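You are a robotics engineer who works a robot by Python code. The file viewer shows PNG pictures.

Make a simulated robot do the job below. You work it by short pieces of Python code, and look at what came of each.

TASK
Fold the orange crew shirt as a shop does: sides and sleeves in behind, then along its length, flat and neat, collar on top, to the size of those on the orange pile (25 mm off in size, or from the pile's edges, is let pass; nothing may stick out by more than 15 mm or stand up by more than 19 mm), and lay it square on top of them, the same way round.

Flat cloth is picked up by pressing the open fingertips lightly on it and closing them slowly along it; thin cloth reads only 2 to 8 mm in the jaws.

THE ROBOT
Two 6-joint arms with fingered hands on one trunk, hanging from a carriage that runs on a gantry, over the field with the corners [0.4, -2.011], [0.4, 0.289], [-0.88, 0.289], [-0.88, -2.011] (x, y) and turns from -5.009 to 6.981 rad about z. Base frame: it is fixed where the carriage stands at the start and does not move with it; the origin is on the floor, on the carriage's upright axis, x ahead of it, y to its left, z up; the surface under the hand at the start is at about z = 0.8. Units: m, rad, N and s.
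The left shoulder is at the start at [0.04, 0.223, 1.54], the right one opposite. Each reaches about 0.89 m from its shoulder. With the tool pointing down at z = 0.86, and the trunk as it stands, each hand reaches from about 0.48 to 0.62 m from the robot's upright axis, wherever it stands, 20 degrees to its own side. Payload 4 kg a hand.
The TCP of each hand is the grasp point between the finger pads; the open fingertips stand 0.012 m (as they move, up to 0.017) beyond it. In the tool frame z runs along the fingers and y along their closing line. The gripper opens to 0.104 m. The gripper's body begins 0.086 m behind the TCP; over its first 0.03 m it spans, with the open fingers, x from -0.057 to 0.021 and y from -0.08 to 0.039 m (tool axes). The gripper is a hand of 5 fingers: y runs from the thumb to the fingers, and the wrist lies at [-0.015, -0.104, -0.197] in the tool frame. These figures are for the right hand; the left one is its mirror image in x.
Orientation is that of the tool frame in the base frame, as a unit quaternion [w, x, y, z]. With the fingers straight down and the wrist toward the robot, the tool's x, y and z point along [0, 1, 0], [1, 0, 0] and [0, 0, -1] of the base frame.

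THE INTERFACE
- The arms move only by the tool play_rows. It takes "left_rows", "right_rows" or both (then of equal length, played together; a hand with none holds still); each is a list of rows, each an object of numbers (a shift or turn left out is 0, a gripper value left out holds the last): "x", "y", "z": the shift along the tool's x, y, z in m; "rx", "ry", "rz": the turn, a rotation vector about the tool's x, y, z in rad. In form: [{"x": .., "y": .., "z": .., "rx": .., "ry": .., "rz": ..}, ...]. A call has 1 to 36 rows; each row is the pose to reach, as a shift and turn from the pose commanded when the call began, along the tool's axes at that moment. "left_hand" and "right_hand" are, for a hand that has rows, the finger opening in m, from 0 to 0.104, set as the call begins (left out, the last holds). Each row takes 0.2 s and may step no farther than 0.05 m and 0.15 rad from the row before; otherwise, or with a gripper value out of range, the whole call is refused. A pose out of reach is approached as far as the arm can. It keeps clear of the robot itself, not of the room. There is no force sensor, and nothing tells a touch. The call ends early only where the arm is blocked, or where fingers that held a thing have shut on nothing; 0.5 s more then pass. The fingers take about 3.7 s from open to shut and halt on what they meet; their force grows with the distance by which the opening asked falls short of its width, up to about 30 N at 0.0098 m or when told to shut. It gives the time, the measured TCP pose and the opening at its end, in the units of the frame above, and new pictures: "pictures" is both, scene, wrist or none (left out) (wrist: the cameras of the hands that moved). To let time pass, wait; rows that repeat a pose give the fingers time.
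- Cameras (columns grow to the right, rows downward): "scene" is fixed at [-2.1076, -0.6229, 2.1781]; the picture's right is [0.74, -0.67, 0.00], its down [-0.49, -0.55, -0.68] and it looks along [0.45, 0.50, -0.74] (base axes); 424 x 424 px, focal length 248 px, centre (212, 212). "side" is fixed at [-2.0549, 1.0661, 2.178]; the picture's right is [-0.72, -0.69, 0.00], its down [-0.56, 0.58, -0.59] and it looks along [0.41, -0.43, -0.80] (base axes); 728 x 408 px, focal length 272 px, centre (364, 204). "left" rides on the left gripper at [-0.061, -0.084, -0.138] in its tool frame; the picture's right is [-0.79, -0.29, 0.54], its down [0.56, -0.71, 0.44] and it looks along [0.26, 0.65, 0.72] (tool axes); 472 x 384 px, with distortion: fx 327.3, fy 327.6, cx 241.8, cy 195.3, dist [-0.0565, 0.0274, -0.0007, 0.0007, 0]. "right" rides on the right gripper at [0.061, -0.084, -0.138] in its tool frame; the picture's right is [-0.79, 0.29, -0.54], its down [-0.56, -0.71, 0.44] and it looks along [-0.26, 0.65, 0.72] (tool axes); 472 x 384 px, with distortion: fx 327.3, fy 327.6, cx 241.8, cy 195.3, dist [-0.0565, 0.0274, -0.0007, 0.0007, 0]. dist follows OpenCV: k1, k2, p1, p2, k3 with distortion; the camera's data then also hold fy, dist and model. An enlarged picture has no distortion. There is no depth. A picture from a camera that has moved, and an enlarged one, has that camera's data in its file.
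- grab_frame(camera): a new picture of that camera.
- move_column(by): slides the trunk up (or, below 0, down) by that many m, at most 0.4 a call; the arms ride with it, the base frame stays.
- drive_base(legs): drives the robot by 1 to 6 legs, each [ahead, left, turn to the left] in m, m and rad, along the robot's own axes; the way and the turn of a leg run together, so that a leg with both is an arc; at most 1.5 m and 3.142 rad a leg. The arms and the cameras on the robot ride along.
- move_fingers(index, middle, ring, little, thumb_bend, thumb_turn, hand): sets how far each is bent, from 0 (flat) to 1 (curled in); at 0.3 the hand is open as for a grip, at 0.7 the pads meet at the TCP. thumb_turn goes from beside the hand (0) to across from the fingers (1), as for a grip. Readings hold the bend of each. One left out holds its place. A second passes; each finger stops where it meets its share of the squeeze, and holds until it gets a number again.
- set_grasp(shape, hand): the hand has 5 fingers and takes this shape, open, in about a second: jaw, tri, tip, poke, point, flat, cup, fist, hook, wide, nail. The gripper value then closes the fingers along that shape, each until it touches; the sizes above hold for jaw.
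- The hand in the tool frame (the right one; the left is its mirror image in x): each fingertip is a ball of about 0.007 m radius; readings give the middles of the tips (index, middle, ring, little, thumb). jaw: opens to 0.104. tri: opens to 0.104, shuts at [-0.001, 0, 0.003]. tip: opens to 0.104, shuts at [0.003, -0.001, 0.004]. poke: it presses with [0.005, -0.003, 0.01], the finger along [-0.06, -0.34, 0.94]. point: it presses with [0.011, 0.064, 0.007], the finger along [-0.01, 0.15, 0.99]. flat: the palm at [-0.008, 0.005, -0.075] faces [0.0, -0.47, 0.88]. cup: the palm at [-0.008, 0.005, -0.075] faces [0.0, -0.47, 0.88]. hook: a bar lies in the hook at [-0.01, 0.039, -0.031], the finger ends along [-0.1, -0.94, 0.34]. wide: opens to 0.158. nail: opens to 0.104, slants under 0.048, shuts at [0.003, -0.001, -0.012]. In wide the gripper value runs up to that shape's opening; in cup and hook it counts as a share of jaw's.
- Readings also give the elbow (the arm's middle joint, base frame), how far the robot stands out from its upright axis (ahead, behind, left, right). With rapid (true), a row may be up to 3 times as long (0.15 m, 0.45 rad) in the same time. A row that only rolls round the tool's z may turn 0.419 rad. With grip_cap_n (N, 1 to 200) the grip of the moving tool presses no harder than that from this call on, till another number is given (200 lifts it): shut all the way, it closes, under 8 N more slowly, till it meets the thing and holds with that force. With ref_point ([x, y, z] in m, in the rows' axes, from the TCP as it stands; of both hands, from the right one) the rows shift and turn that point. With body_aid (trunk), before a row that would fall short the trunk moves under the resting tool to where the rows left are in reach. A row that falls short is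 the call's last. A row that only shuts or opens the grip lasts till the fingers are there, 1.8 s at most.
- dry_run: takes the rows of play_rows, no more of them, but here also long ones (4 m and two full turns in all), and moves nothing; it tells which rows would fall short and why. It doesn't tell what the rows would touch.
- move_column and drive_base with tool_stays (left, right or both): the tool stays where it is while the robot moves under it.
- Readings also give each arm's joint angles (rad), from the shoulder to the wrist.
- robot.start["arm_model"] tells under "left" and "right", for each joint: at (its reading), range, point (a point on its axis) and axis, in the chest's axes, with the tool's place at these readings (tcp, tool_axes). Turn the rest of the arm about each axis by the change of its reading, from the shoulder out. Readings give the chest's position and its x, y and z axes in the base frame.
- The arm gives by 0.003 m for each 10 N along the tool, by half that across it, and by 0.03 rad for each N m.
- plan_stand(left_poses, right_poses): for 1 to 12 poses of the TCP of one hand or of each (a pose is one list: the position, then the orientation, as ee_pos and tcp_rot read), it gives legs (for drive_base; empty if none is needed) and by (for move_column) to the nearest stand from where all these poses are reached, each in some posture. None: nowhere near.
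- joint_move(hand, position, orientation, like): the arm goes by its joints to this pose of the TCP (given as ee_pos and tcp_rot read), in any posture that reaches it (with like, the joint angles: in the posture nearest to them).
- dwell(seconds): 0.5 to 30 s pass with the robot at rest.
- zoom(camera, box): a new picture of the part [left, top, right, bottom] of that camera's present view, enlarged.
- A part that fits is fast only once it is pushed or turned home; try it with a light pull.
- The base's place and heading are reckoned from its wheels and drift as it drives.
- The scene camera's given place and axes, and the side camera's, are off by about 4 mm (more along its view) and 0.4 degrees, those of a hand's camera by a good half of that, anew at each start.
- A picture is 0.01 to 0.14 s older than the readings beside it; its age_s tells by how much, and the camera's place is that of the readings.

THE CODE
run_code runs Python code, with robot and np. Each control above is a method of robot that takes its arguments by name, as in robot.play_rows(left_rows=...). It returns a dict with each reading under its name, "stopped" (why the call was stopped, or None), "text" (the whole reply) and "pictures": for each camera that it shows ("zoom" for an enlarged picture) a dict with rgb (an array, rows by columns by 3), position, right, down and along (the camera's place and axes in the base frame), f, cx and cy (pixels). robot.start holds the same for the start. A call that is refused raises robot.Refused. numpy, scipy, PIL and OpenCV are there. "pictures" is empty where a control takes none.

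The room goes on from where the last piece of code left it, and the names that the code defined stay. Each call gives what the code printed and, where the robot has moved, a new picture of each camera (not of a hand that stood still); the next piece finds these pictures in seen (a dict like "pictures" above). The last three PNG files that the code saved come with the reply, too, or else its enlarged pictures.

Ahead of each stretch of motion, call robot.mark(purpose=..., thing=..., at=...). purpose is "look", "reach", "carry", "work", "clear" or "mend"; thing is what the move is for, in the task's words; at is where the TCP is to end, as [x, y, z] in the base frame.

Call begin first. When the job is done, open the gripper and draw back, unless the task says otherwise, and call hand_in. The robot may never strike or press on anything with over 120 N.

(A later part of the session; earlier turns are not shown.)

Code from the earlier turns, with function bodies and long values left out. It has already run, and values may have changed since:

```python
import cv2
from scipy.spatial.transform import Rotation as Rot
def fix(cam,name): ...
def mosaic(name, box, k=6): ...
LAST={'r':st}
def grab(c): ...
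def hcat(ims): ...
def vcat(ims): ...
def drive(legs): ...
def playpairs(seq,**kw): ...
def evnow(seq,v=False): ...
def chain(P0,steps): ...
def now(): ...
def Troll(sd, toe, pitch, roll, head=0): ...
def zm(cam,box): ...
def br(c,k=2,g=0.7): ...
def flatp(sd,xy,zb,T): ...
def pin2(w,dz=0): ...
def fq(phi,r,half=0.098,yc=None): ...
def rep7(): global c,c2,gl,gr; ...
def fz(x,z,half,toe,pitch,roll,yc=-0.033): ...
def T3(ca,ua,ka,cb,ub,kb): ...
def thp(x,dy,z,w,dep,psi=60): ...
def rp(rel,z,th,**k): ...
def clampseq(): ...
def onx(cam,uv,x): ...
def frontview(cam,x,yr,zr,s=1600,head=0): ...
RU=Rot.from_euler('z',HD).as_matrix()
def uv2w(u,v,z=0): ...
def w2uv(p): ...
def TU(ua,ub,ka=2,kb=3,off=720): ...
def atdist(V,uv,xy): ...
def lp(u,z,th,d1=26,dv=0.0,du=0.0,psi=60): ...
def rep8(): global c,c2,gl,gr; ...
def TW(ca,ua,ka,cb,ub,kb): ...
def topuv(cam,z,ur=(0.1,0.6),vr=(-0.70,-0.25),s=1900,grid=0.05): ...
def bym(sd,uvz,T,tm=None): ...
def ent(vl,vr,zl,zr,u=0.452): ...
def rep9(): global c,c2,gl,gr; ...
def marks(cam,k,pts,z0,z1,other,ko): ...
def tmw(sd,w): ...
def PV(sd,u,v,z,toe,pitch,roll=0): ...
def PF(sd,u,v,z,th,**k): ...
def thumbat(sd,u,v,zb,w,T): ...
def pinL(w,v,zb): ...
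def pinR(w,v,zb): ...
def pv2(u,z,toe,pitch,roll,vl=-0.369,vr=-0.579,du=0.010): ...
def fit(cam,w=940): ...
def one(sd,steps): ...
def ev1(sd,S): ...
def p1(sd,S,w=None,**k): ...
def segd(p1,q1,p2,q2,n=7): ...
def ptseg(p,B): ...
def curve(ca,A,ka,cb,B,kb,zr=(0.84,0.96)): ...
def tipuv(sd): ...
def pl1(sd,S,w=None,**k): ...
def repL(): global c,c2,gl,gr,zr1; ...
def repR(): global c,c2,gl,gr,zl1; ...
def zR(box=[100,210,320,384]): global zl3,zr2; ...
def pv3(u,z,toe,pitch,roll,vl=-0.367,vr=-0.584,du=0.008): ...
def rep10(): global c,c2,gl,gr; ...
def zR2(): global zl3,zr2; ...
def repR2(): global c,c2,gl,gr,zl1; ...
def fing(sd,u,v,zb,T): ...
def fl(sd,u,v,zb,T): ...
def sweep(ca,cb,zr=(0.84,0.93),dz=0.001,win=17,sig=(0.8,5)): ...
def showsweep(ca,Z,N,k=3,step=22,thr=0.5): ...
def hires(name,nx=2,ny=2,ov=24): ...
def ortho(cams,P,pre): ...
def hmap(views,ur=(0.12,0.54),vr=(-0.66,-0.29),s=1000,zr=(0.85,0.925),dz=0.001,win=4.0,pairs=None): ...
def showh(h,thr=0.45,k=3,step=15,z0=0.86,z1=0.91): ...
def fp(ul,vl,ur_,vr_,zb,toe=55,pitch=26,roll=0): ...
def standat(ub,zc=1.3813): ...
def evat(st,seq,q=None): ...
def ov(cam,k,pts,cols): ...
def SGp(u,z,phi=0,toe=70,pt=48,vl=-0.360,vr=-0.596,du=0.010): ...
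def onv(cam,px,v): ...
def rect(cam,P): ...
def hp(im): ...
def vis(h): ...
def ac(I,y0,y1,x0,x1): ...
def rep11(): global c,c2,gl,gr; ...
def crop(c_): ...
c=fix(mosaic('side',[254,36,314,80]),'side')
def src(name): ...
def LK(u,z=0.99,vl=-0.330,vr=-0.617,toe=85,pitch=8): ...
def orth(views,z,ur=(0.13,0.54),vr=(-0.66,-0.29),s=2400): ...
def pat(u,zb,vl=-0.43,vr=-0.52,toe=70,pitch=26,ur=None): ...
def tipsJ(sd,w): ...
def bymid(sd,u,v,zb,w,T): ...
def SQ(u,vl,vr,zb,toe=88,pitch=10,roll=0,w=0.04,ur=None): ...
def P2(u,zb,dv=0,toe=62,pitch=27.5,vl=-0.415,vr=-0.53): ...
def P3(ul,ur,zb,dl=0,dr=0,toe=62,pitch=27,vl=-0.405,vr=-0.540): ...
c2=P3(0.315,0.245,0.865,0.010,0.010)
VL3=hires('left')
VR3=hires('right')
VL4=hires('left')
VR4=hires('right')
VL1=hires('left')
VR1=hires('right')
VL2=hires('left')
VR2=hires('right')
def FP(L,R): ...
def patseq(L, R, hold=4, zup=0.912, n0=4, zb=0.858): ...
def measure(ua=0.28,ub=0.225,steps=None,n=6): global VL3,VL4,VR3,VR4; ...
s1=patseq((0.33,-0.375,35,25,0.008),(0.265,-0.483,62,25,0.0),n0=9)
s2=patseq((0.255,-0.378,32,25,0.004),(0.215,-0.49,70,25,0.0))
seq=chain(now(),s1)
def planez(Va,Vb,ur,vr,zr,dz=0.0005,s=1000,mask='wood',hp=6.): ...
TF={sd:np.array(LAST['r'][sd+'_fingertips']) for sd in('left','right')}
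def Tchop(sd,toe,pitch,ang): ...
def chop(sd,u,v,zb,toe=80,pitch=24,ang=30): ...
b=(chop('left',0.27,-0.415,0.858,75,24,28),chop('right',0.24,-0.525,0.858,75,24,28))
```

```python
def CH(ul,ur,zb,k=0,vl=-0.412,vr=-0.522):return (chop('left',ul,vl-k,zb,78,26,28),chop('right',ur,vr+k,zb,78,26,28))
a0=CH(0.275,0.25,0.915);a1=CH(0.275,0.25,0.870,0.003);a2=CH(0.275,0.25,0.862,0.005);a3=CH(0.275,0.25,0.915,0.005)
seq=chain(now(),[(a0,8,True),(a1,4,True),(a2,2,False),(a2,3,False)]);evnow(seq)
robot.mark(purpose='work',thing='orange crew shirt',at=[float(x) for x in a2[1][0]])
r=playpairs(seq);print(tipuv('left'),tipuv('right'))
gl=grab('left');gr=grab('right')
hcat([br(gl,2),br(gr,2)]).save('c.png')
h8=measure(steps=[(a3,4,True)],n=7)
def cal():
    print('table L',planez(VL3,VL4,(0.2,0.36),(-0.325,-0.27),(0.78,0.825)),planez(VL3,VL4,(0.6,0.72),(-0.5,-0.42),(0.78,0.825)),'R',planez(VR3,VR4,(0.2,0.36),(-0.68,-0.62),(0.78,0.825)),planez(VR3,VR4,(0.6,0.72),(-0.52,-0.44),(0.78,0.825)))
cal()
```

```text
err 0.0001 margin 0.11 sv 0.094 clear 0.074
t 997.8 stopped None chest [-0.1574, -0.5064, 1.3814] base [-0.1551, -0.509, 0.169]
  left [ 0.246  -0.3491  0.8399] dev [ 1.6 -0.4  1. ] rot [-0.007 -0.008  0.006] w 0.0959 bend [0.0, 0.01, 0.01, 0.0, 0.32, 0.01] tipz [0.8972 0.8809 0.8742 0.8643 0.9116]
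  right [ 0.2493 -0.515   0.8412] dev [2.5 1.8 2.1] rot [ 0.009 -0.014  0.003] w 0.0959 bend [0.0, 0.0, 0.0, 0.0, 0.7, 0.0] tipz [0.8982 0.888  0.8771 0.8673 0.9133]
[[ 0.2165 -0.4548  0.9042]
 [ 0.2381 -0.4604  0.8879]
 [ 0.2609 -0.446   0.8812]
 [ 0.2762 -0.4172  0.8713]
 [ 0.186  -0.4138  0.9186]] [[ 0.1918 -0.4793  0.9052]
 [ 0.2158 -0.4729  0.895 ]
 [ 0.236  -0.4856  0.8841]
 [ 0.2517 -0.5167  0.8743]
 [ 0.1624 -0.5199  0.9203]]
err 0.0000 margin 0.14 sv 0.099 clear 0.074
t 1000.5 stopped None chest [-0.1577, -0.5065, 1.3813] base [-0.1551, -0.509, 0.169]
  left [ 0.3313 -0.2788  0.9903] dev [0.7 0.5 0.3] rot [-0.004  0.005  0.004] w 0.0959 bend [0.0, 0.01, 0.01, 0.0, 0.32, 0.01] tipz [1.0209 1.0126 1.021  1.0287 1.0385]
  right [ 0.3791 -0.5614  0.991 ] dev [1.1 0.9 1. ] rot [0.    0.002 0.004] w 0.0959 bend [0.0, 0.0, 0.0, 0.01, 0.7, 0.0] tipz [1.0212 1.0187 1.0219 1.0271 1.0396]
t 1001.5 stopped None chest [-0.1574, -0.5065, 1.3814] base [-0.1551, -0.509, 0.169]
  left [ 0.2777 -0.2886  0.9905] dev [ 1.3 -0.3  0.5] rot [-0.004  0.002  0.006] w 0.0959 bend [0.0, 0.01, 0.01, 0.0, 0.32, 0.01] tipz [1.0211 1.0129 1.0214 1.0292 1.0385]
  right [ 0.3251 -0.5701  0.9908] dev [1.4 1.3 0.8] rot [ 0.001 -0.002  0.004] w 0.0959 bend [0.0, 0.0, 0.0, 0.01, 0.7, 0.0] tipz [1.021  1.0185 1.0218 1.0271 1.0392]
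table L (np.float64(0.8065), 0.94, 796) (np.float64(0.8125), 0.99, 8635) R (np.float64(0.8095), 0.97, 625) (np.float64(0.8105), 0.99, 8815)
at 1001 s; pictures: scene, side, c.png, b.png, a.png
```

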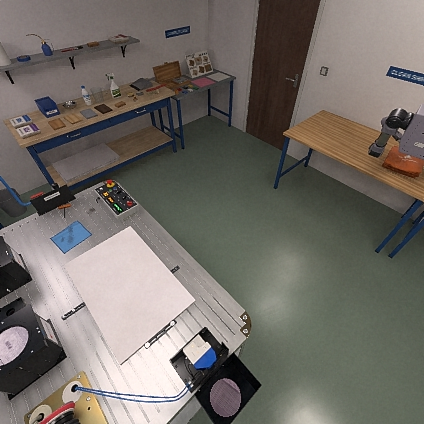

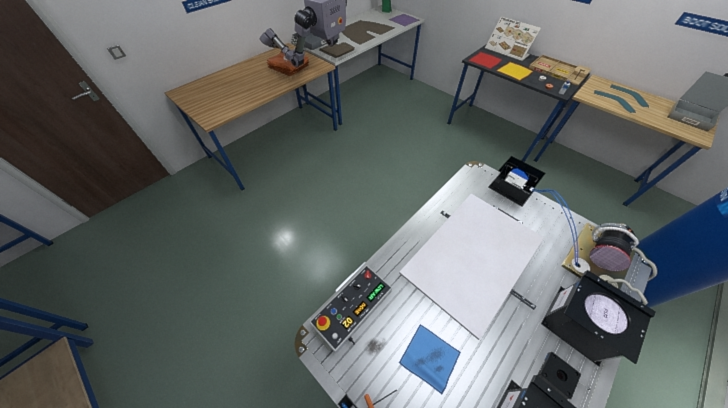

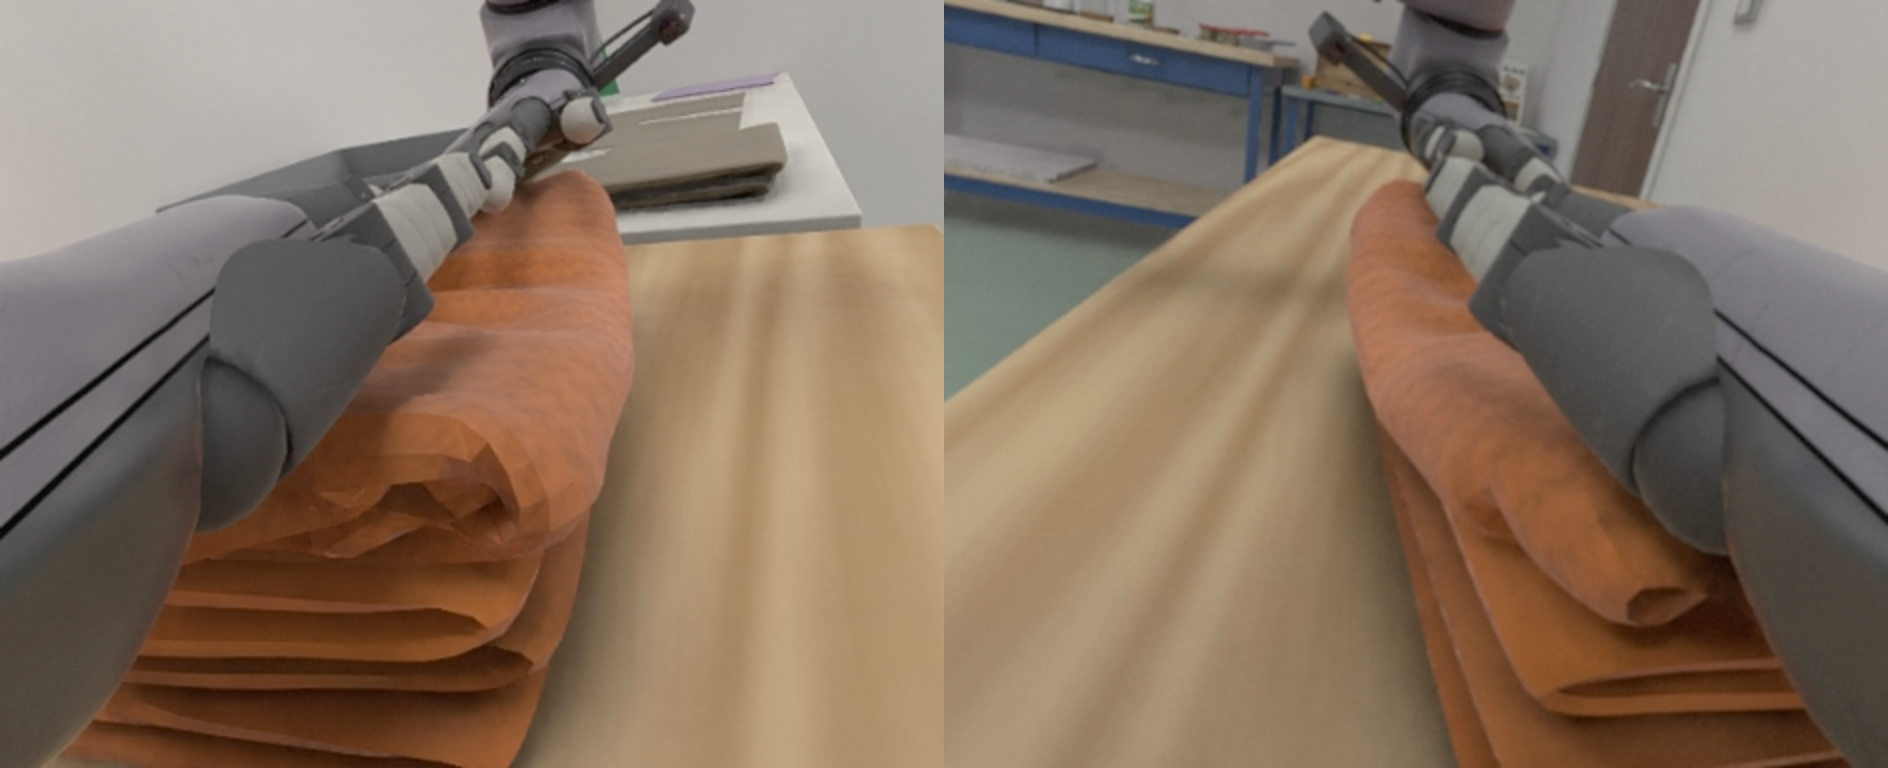

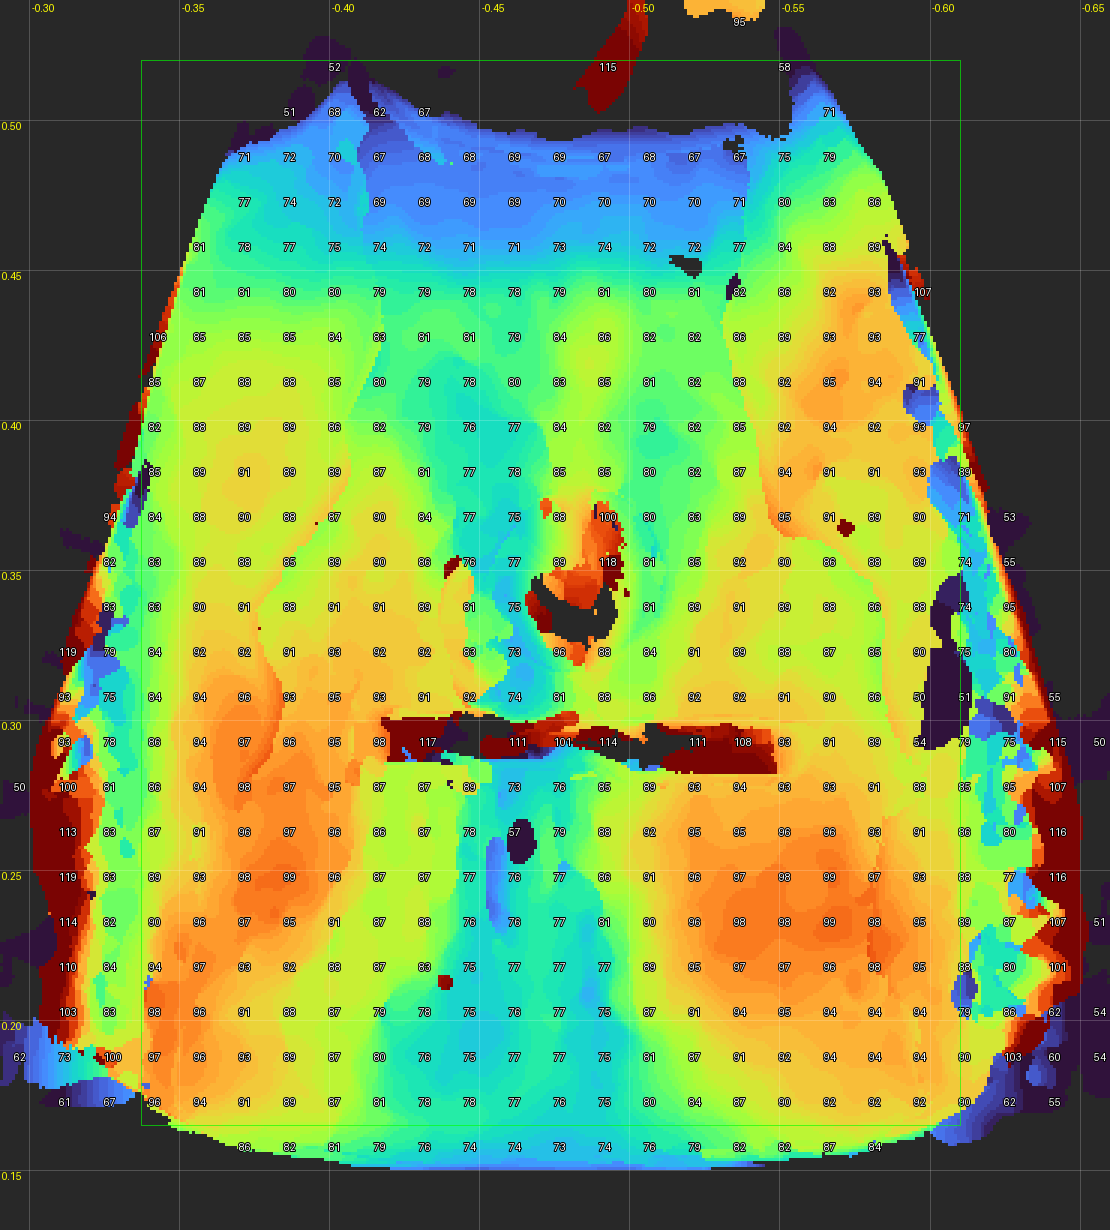

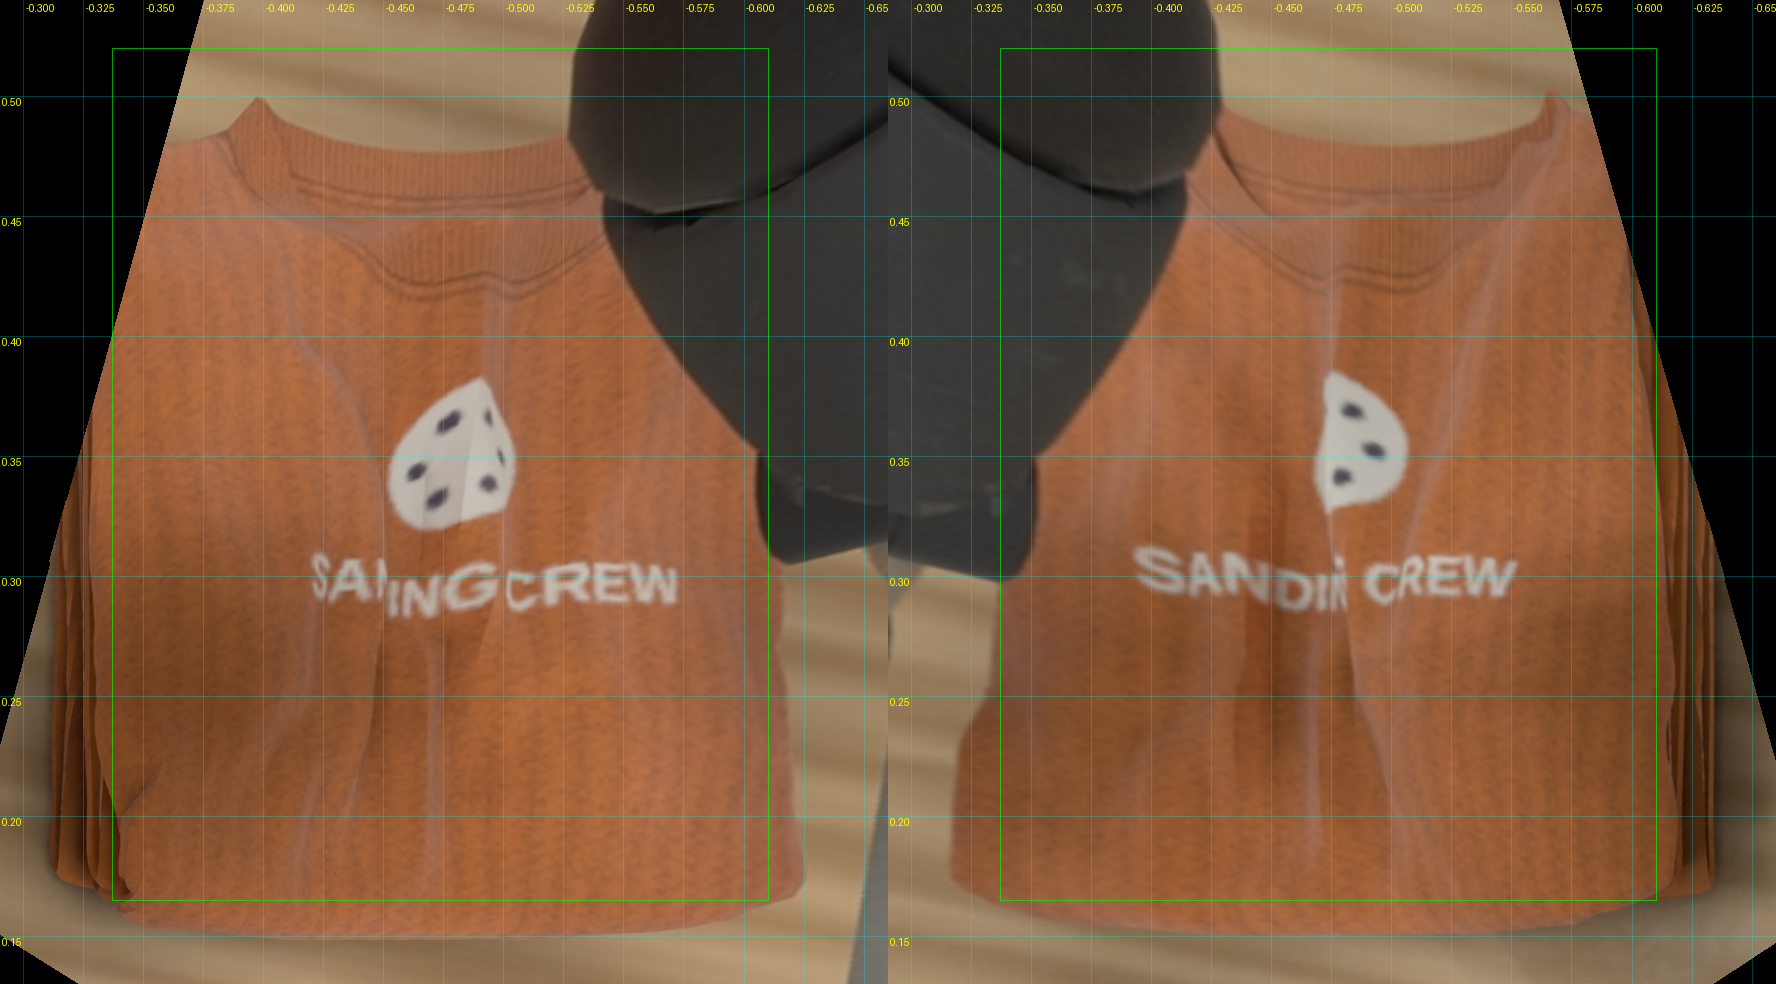

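```python
rep11()
hcat([topuv(c2,0.878,(0.08,0.56),(-0.66,-0.29),2400,0.025),topuv(c,0.878,(0.08,0.56),(-0.66,-0.29),2400,0.025)]).save('a.png')
a=zm('right',[50,270,290,384]);b=zm('left',[220,250,430,384])
vcat([br(b,3),br(a,3)]).save('c.png')
```

```text
at 1001 s; pictures: b.png, a.png
```

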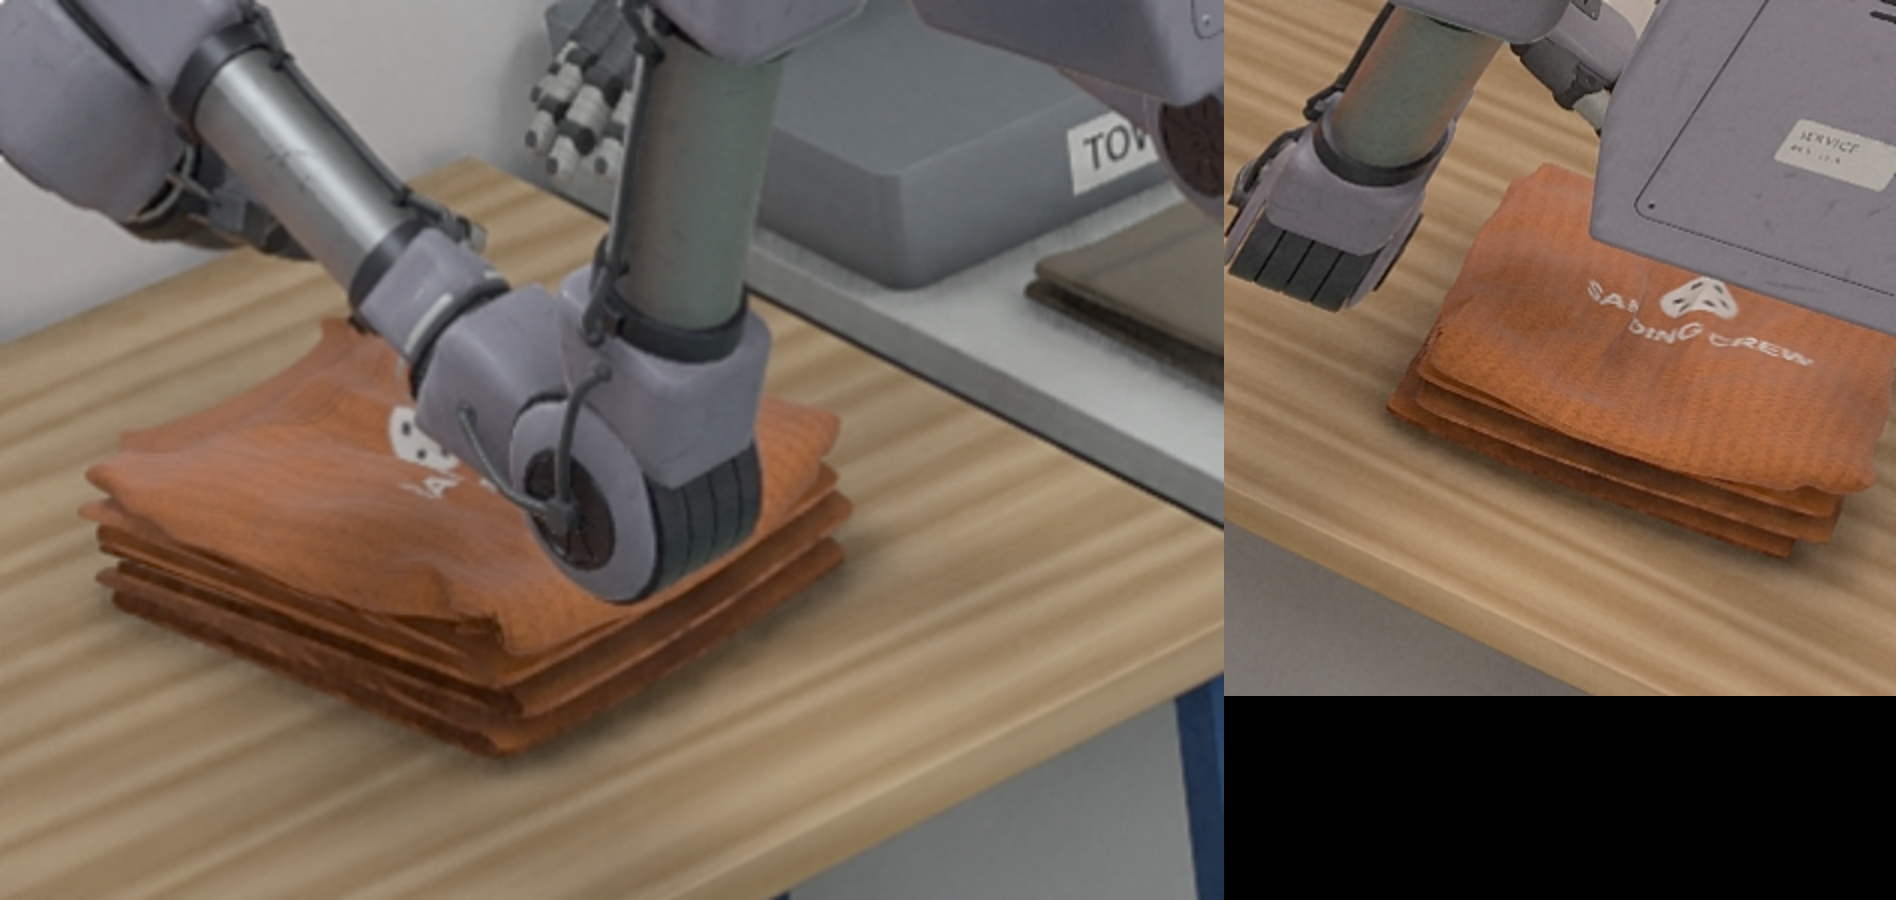

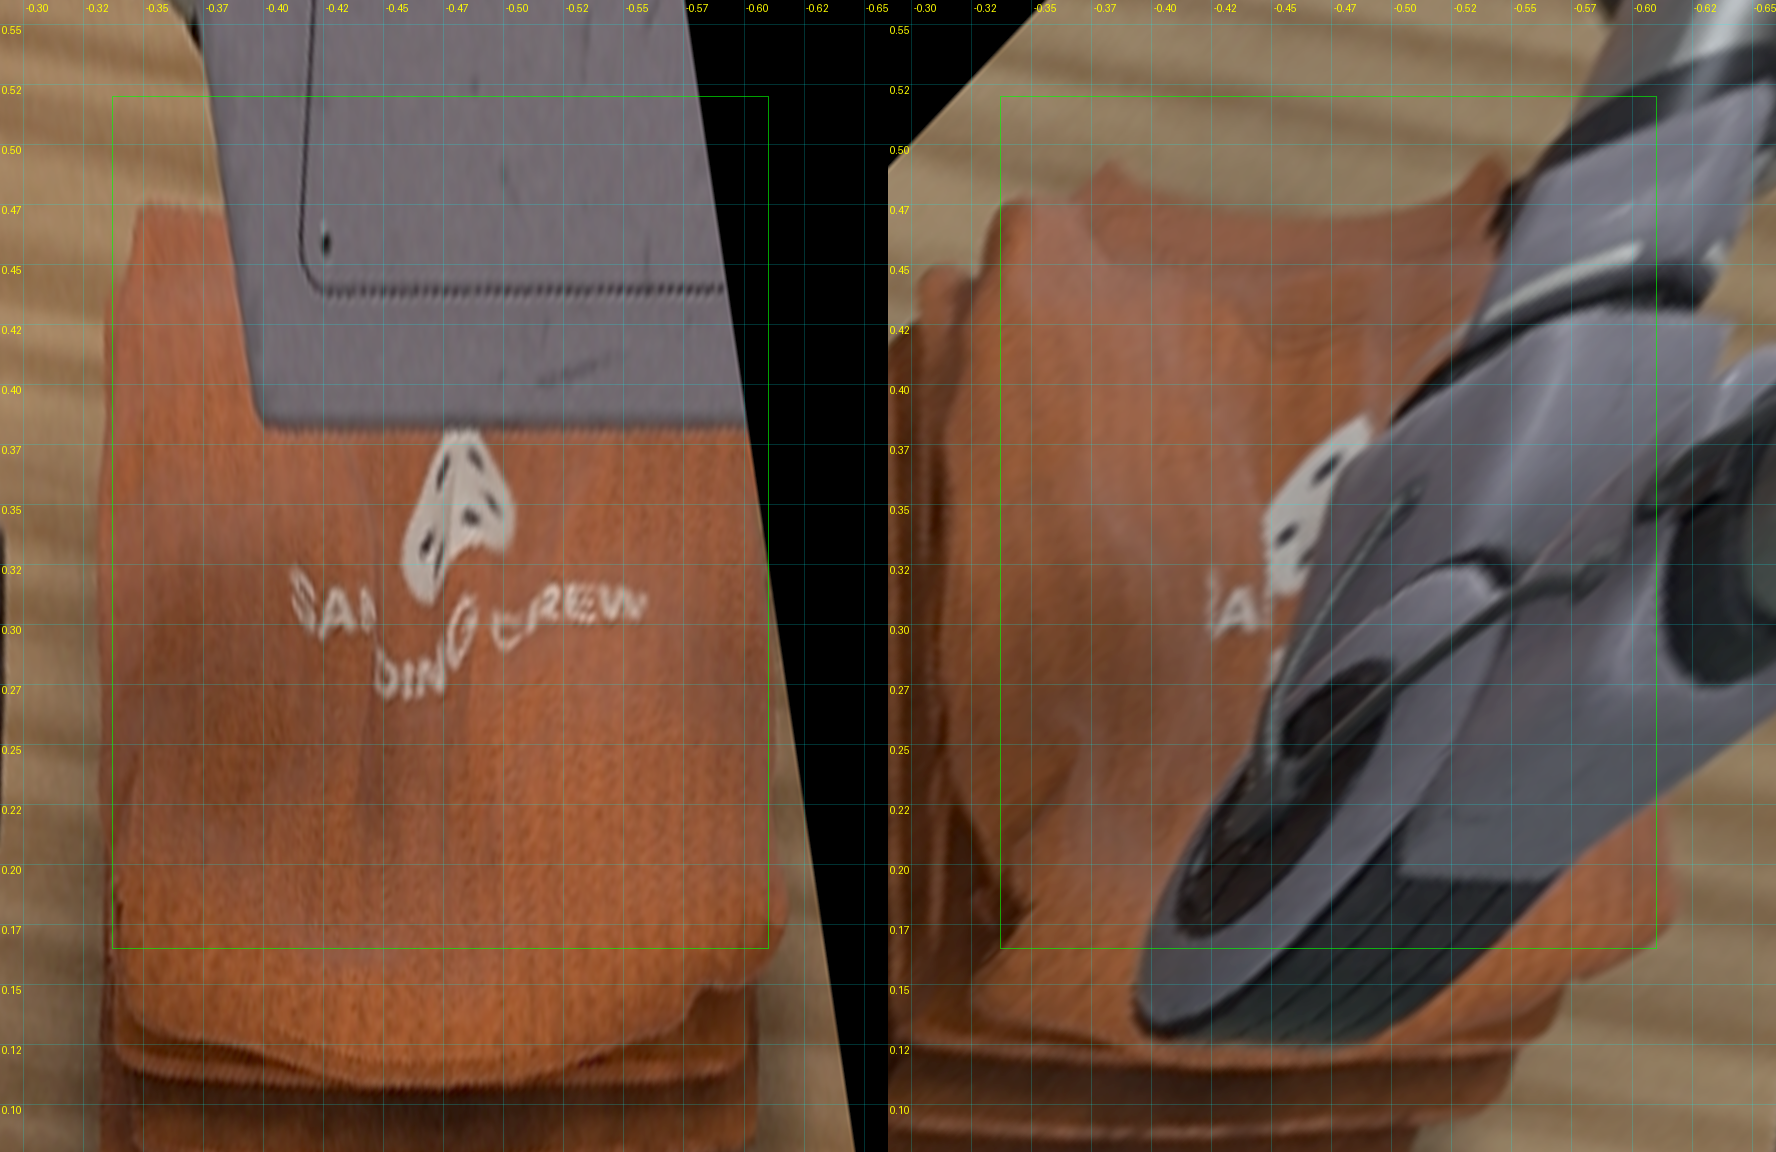

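```python
robot.mark(purpose='clear',thing='orange crew shirt',at=[float(x) for x in uv2w(-0.055,-0.617,0.99)])
for sd in('left','right'):
    r=robot.set_grasp(shape='jaw',hand=sd);LAST['r']=r
r=drive([[-0.28,0,0]])
rep11()
gl=grab('left');gr=grab('right')
hcat([br(gl,2),br(gr,2)]).save('a.png')
br(fix(mosaic('side',[262,44,322,84]),'side'),4).save('c.png')
```

```text
t 1005.5 stopped None chest [-0.4327, -0.5529, 1.3813] base [-0.4315, -0.5572, 0.165]
  left [ 0.0022 -0.3359  0.9902] dev [ 0.6 -0.5  0.2] rot [-0.004  0.003  0.006] w 0.1028 bend [0.31, 0.3, 0.3, 0.32, 0.29, 0.98] tipz [0.9881 0.987  0.9916 1.0069 0.9721]
  right [ 0.0495 -0.6172  0.9904] dev [1.  1.3 0.4] rot [0.001 0.    0.003] w 0.0984 bend [0.3, 0.3, 0.3, 0.31, 0.34, 0.97] tipz [0.9884 0.9873 0.992  1.009  0.9728]
at 1006 s; pictures: scene, right, left, side, b.png, a.png, c.png
```

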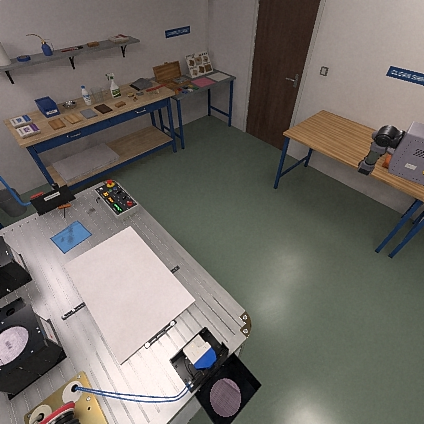

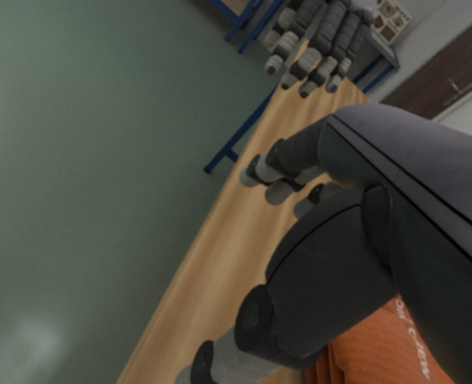

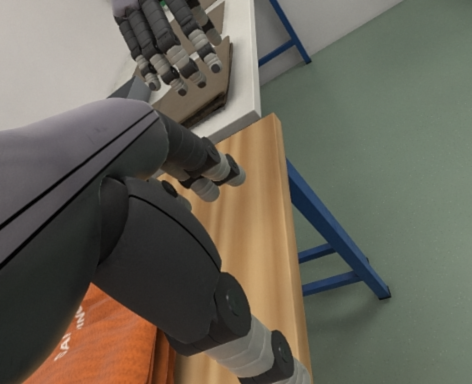

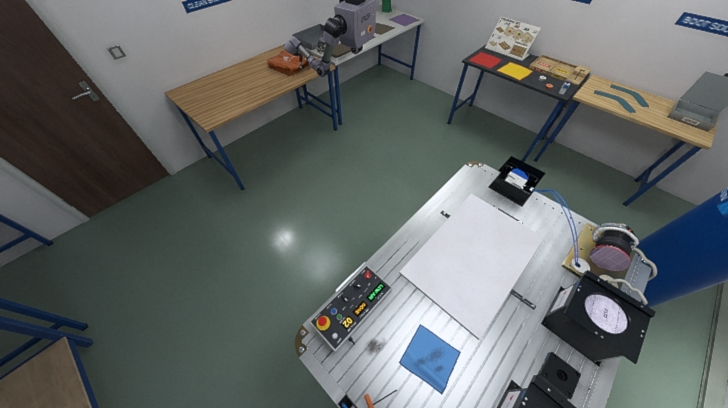

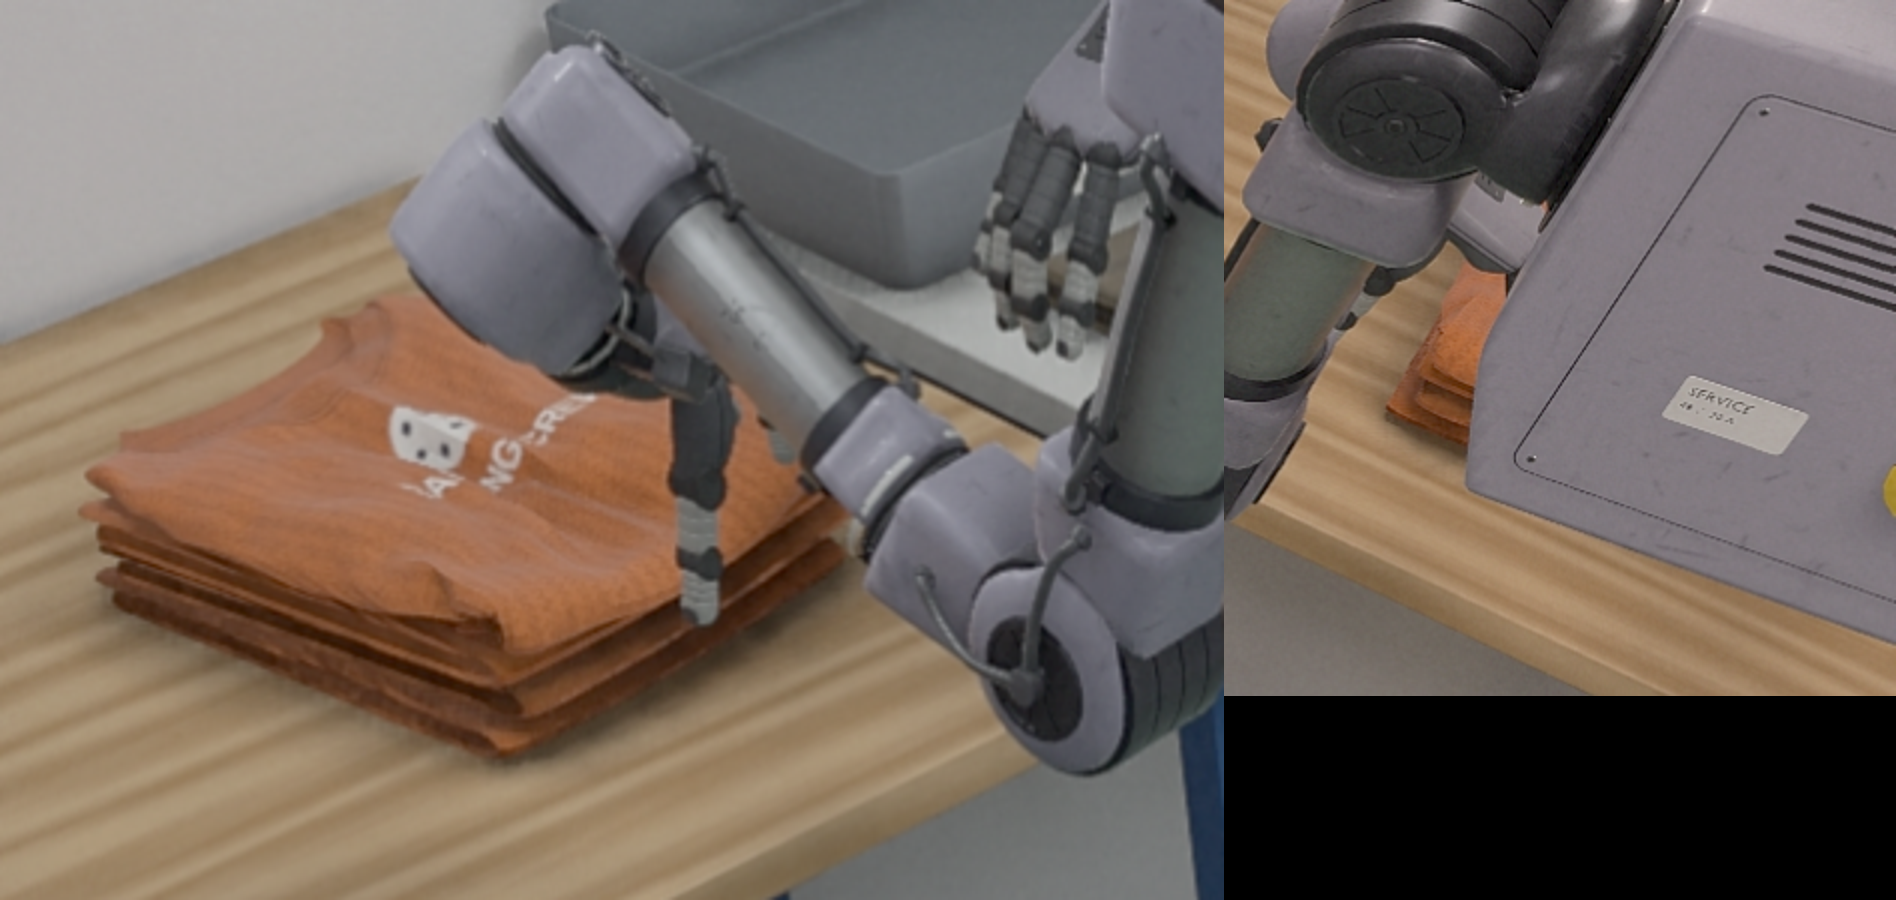

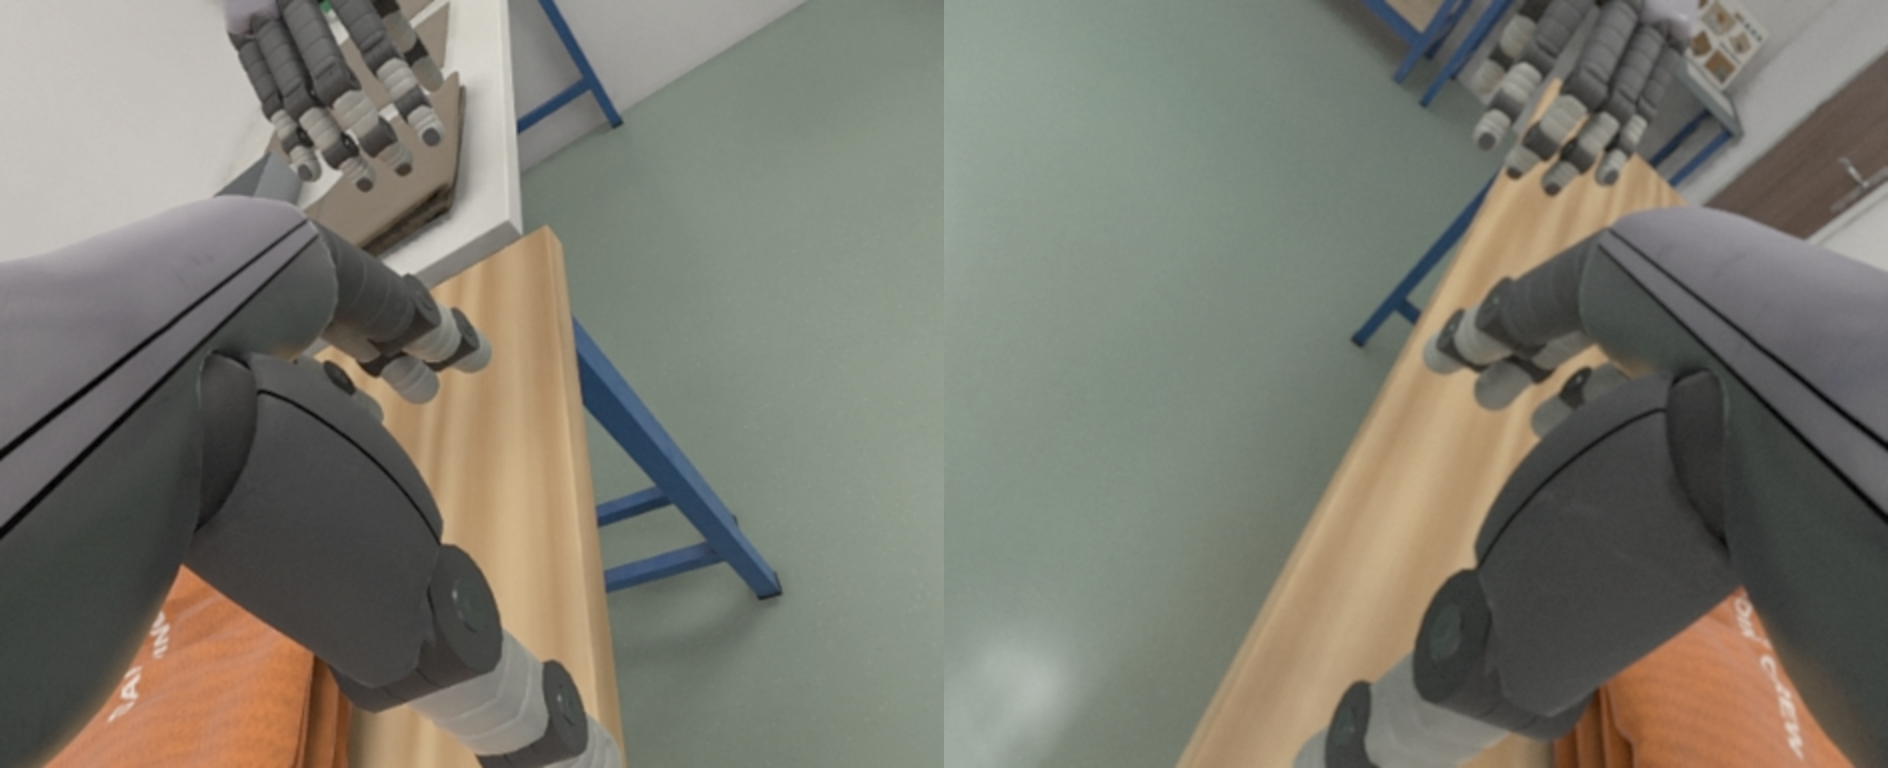

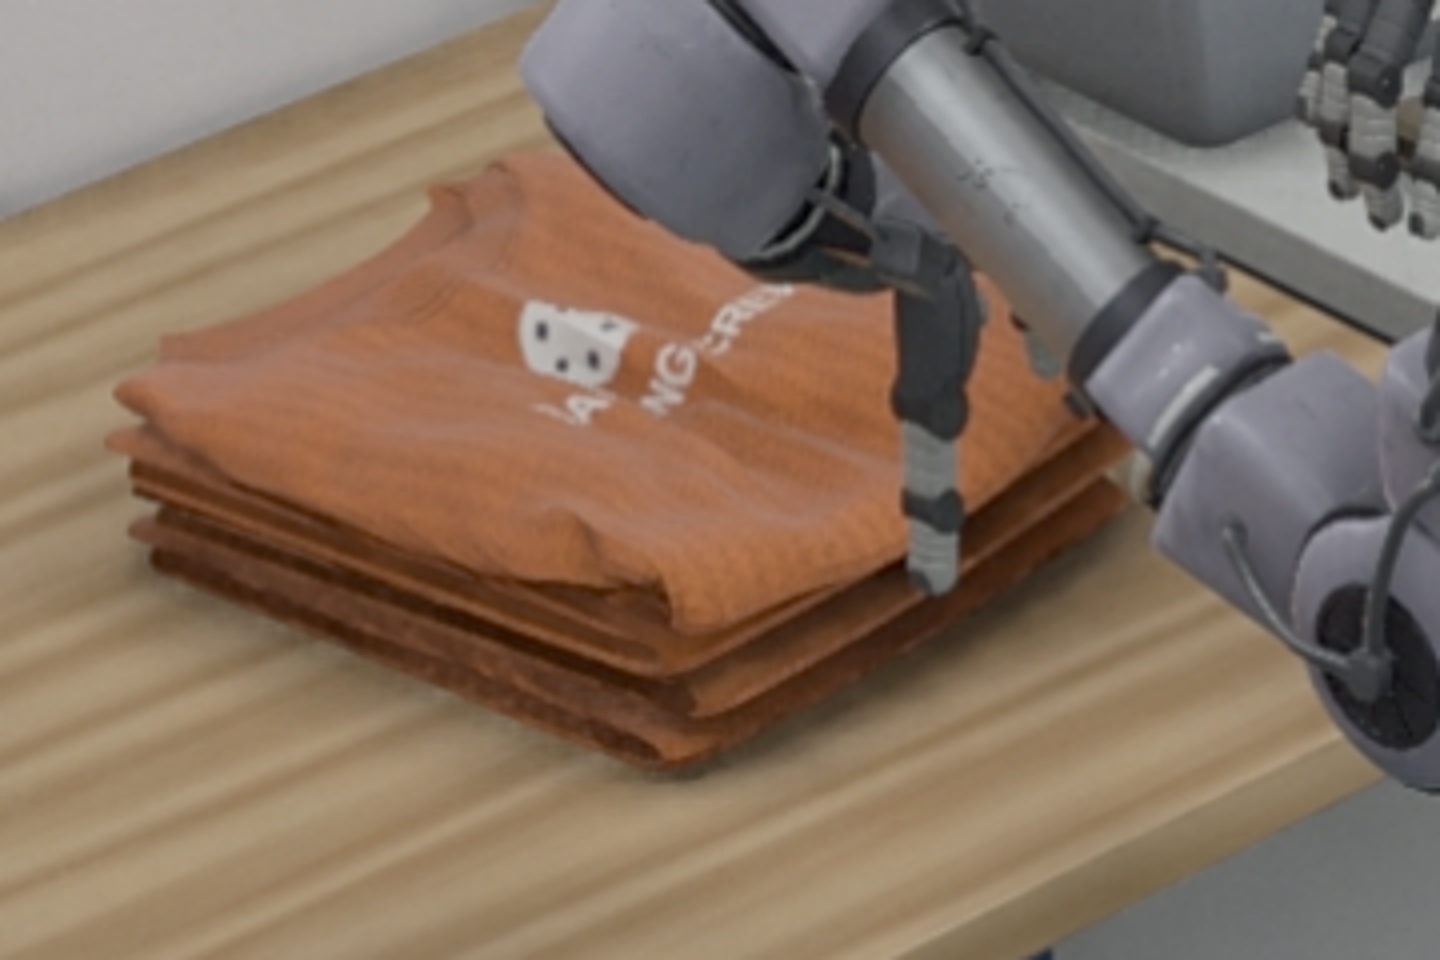

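Request:
hand_in()

```text
Handed in.
```

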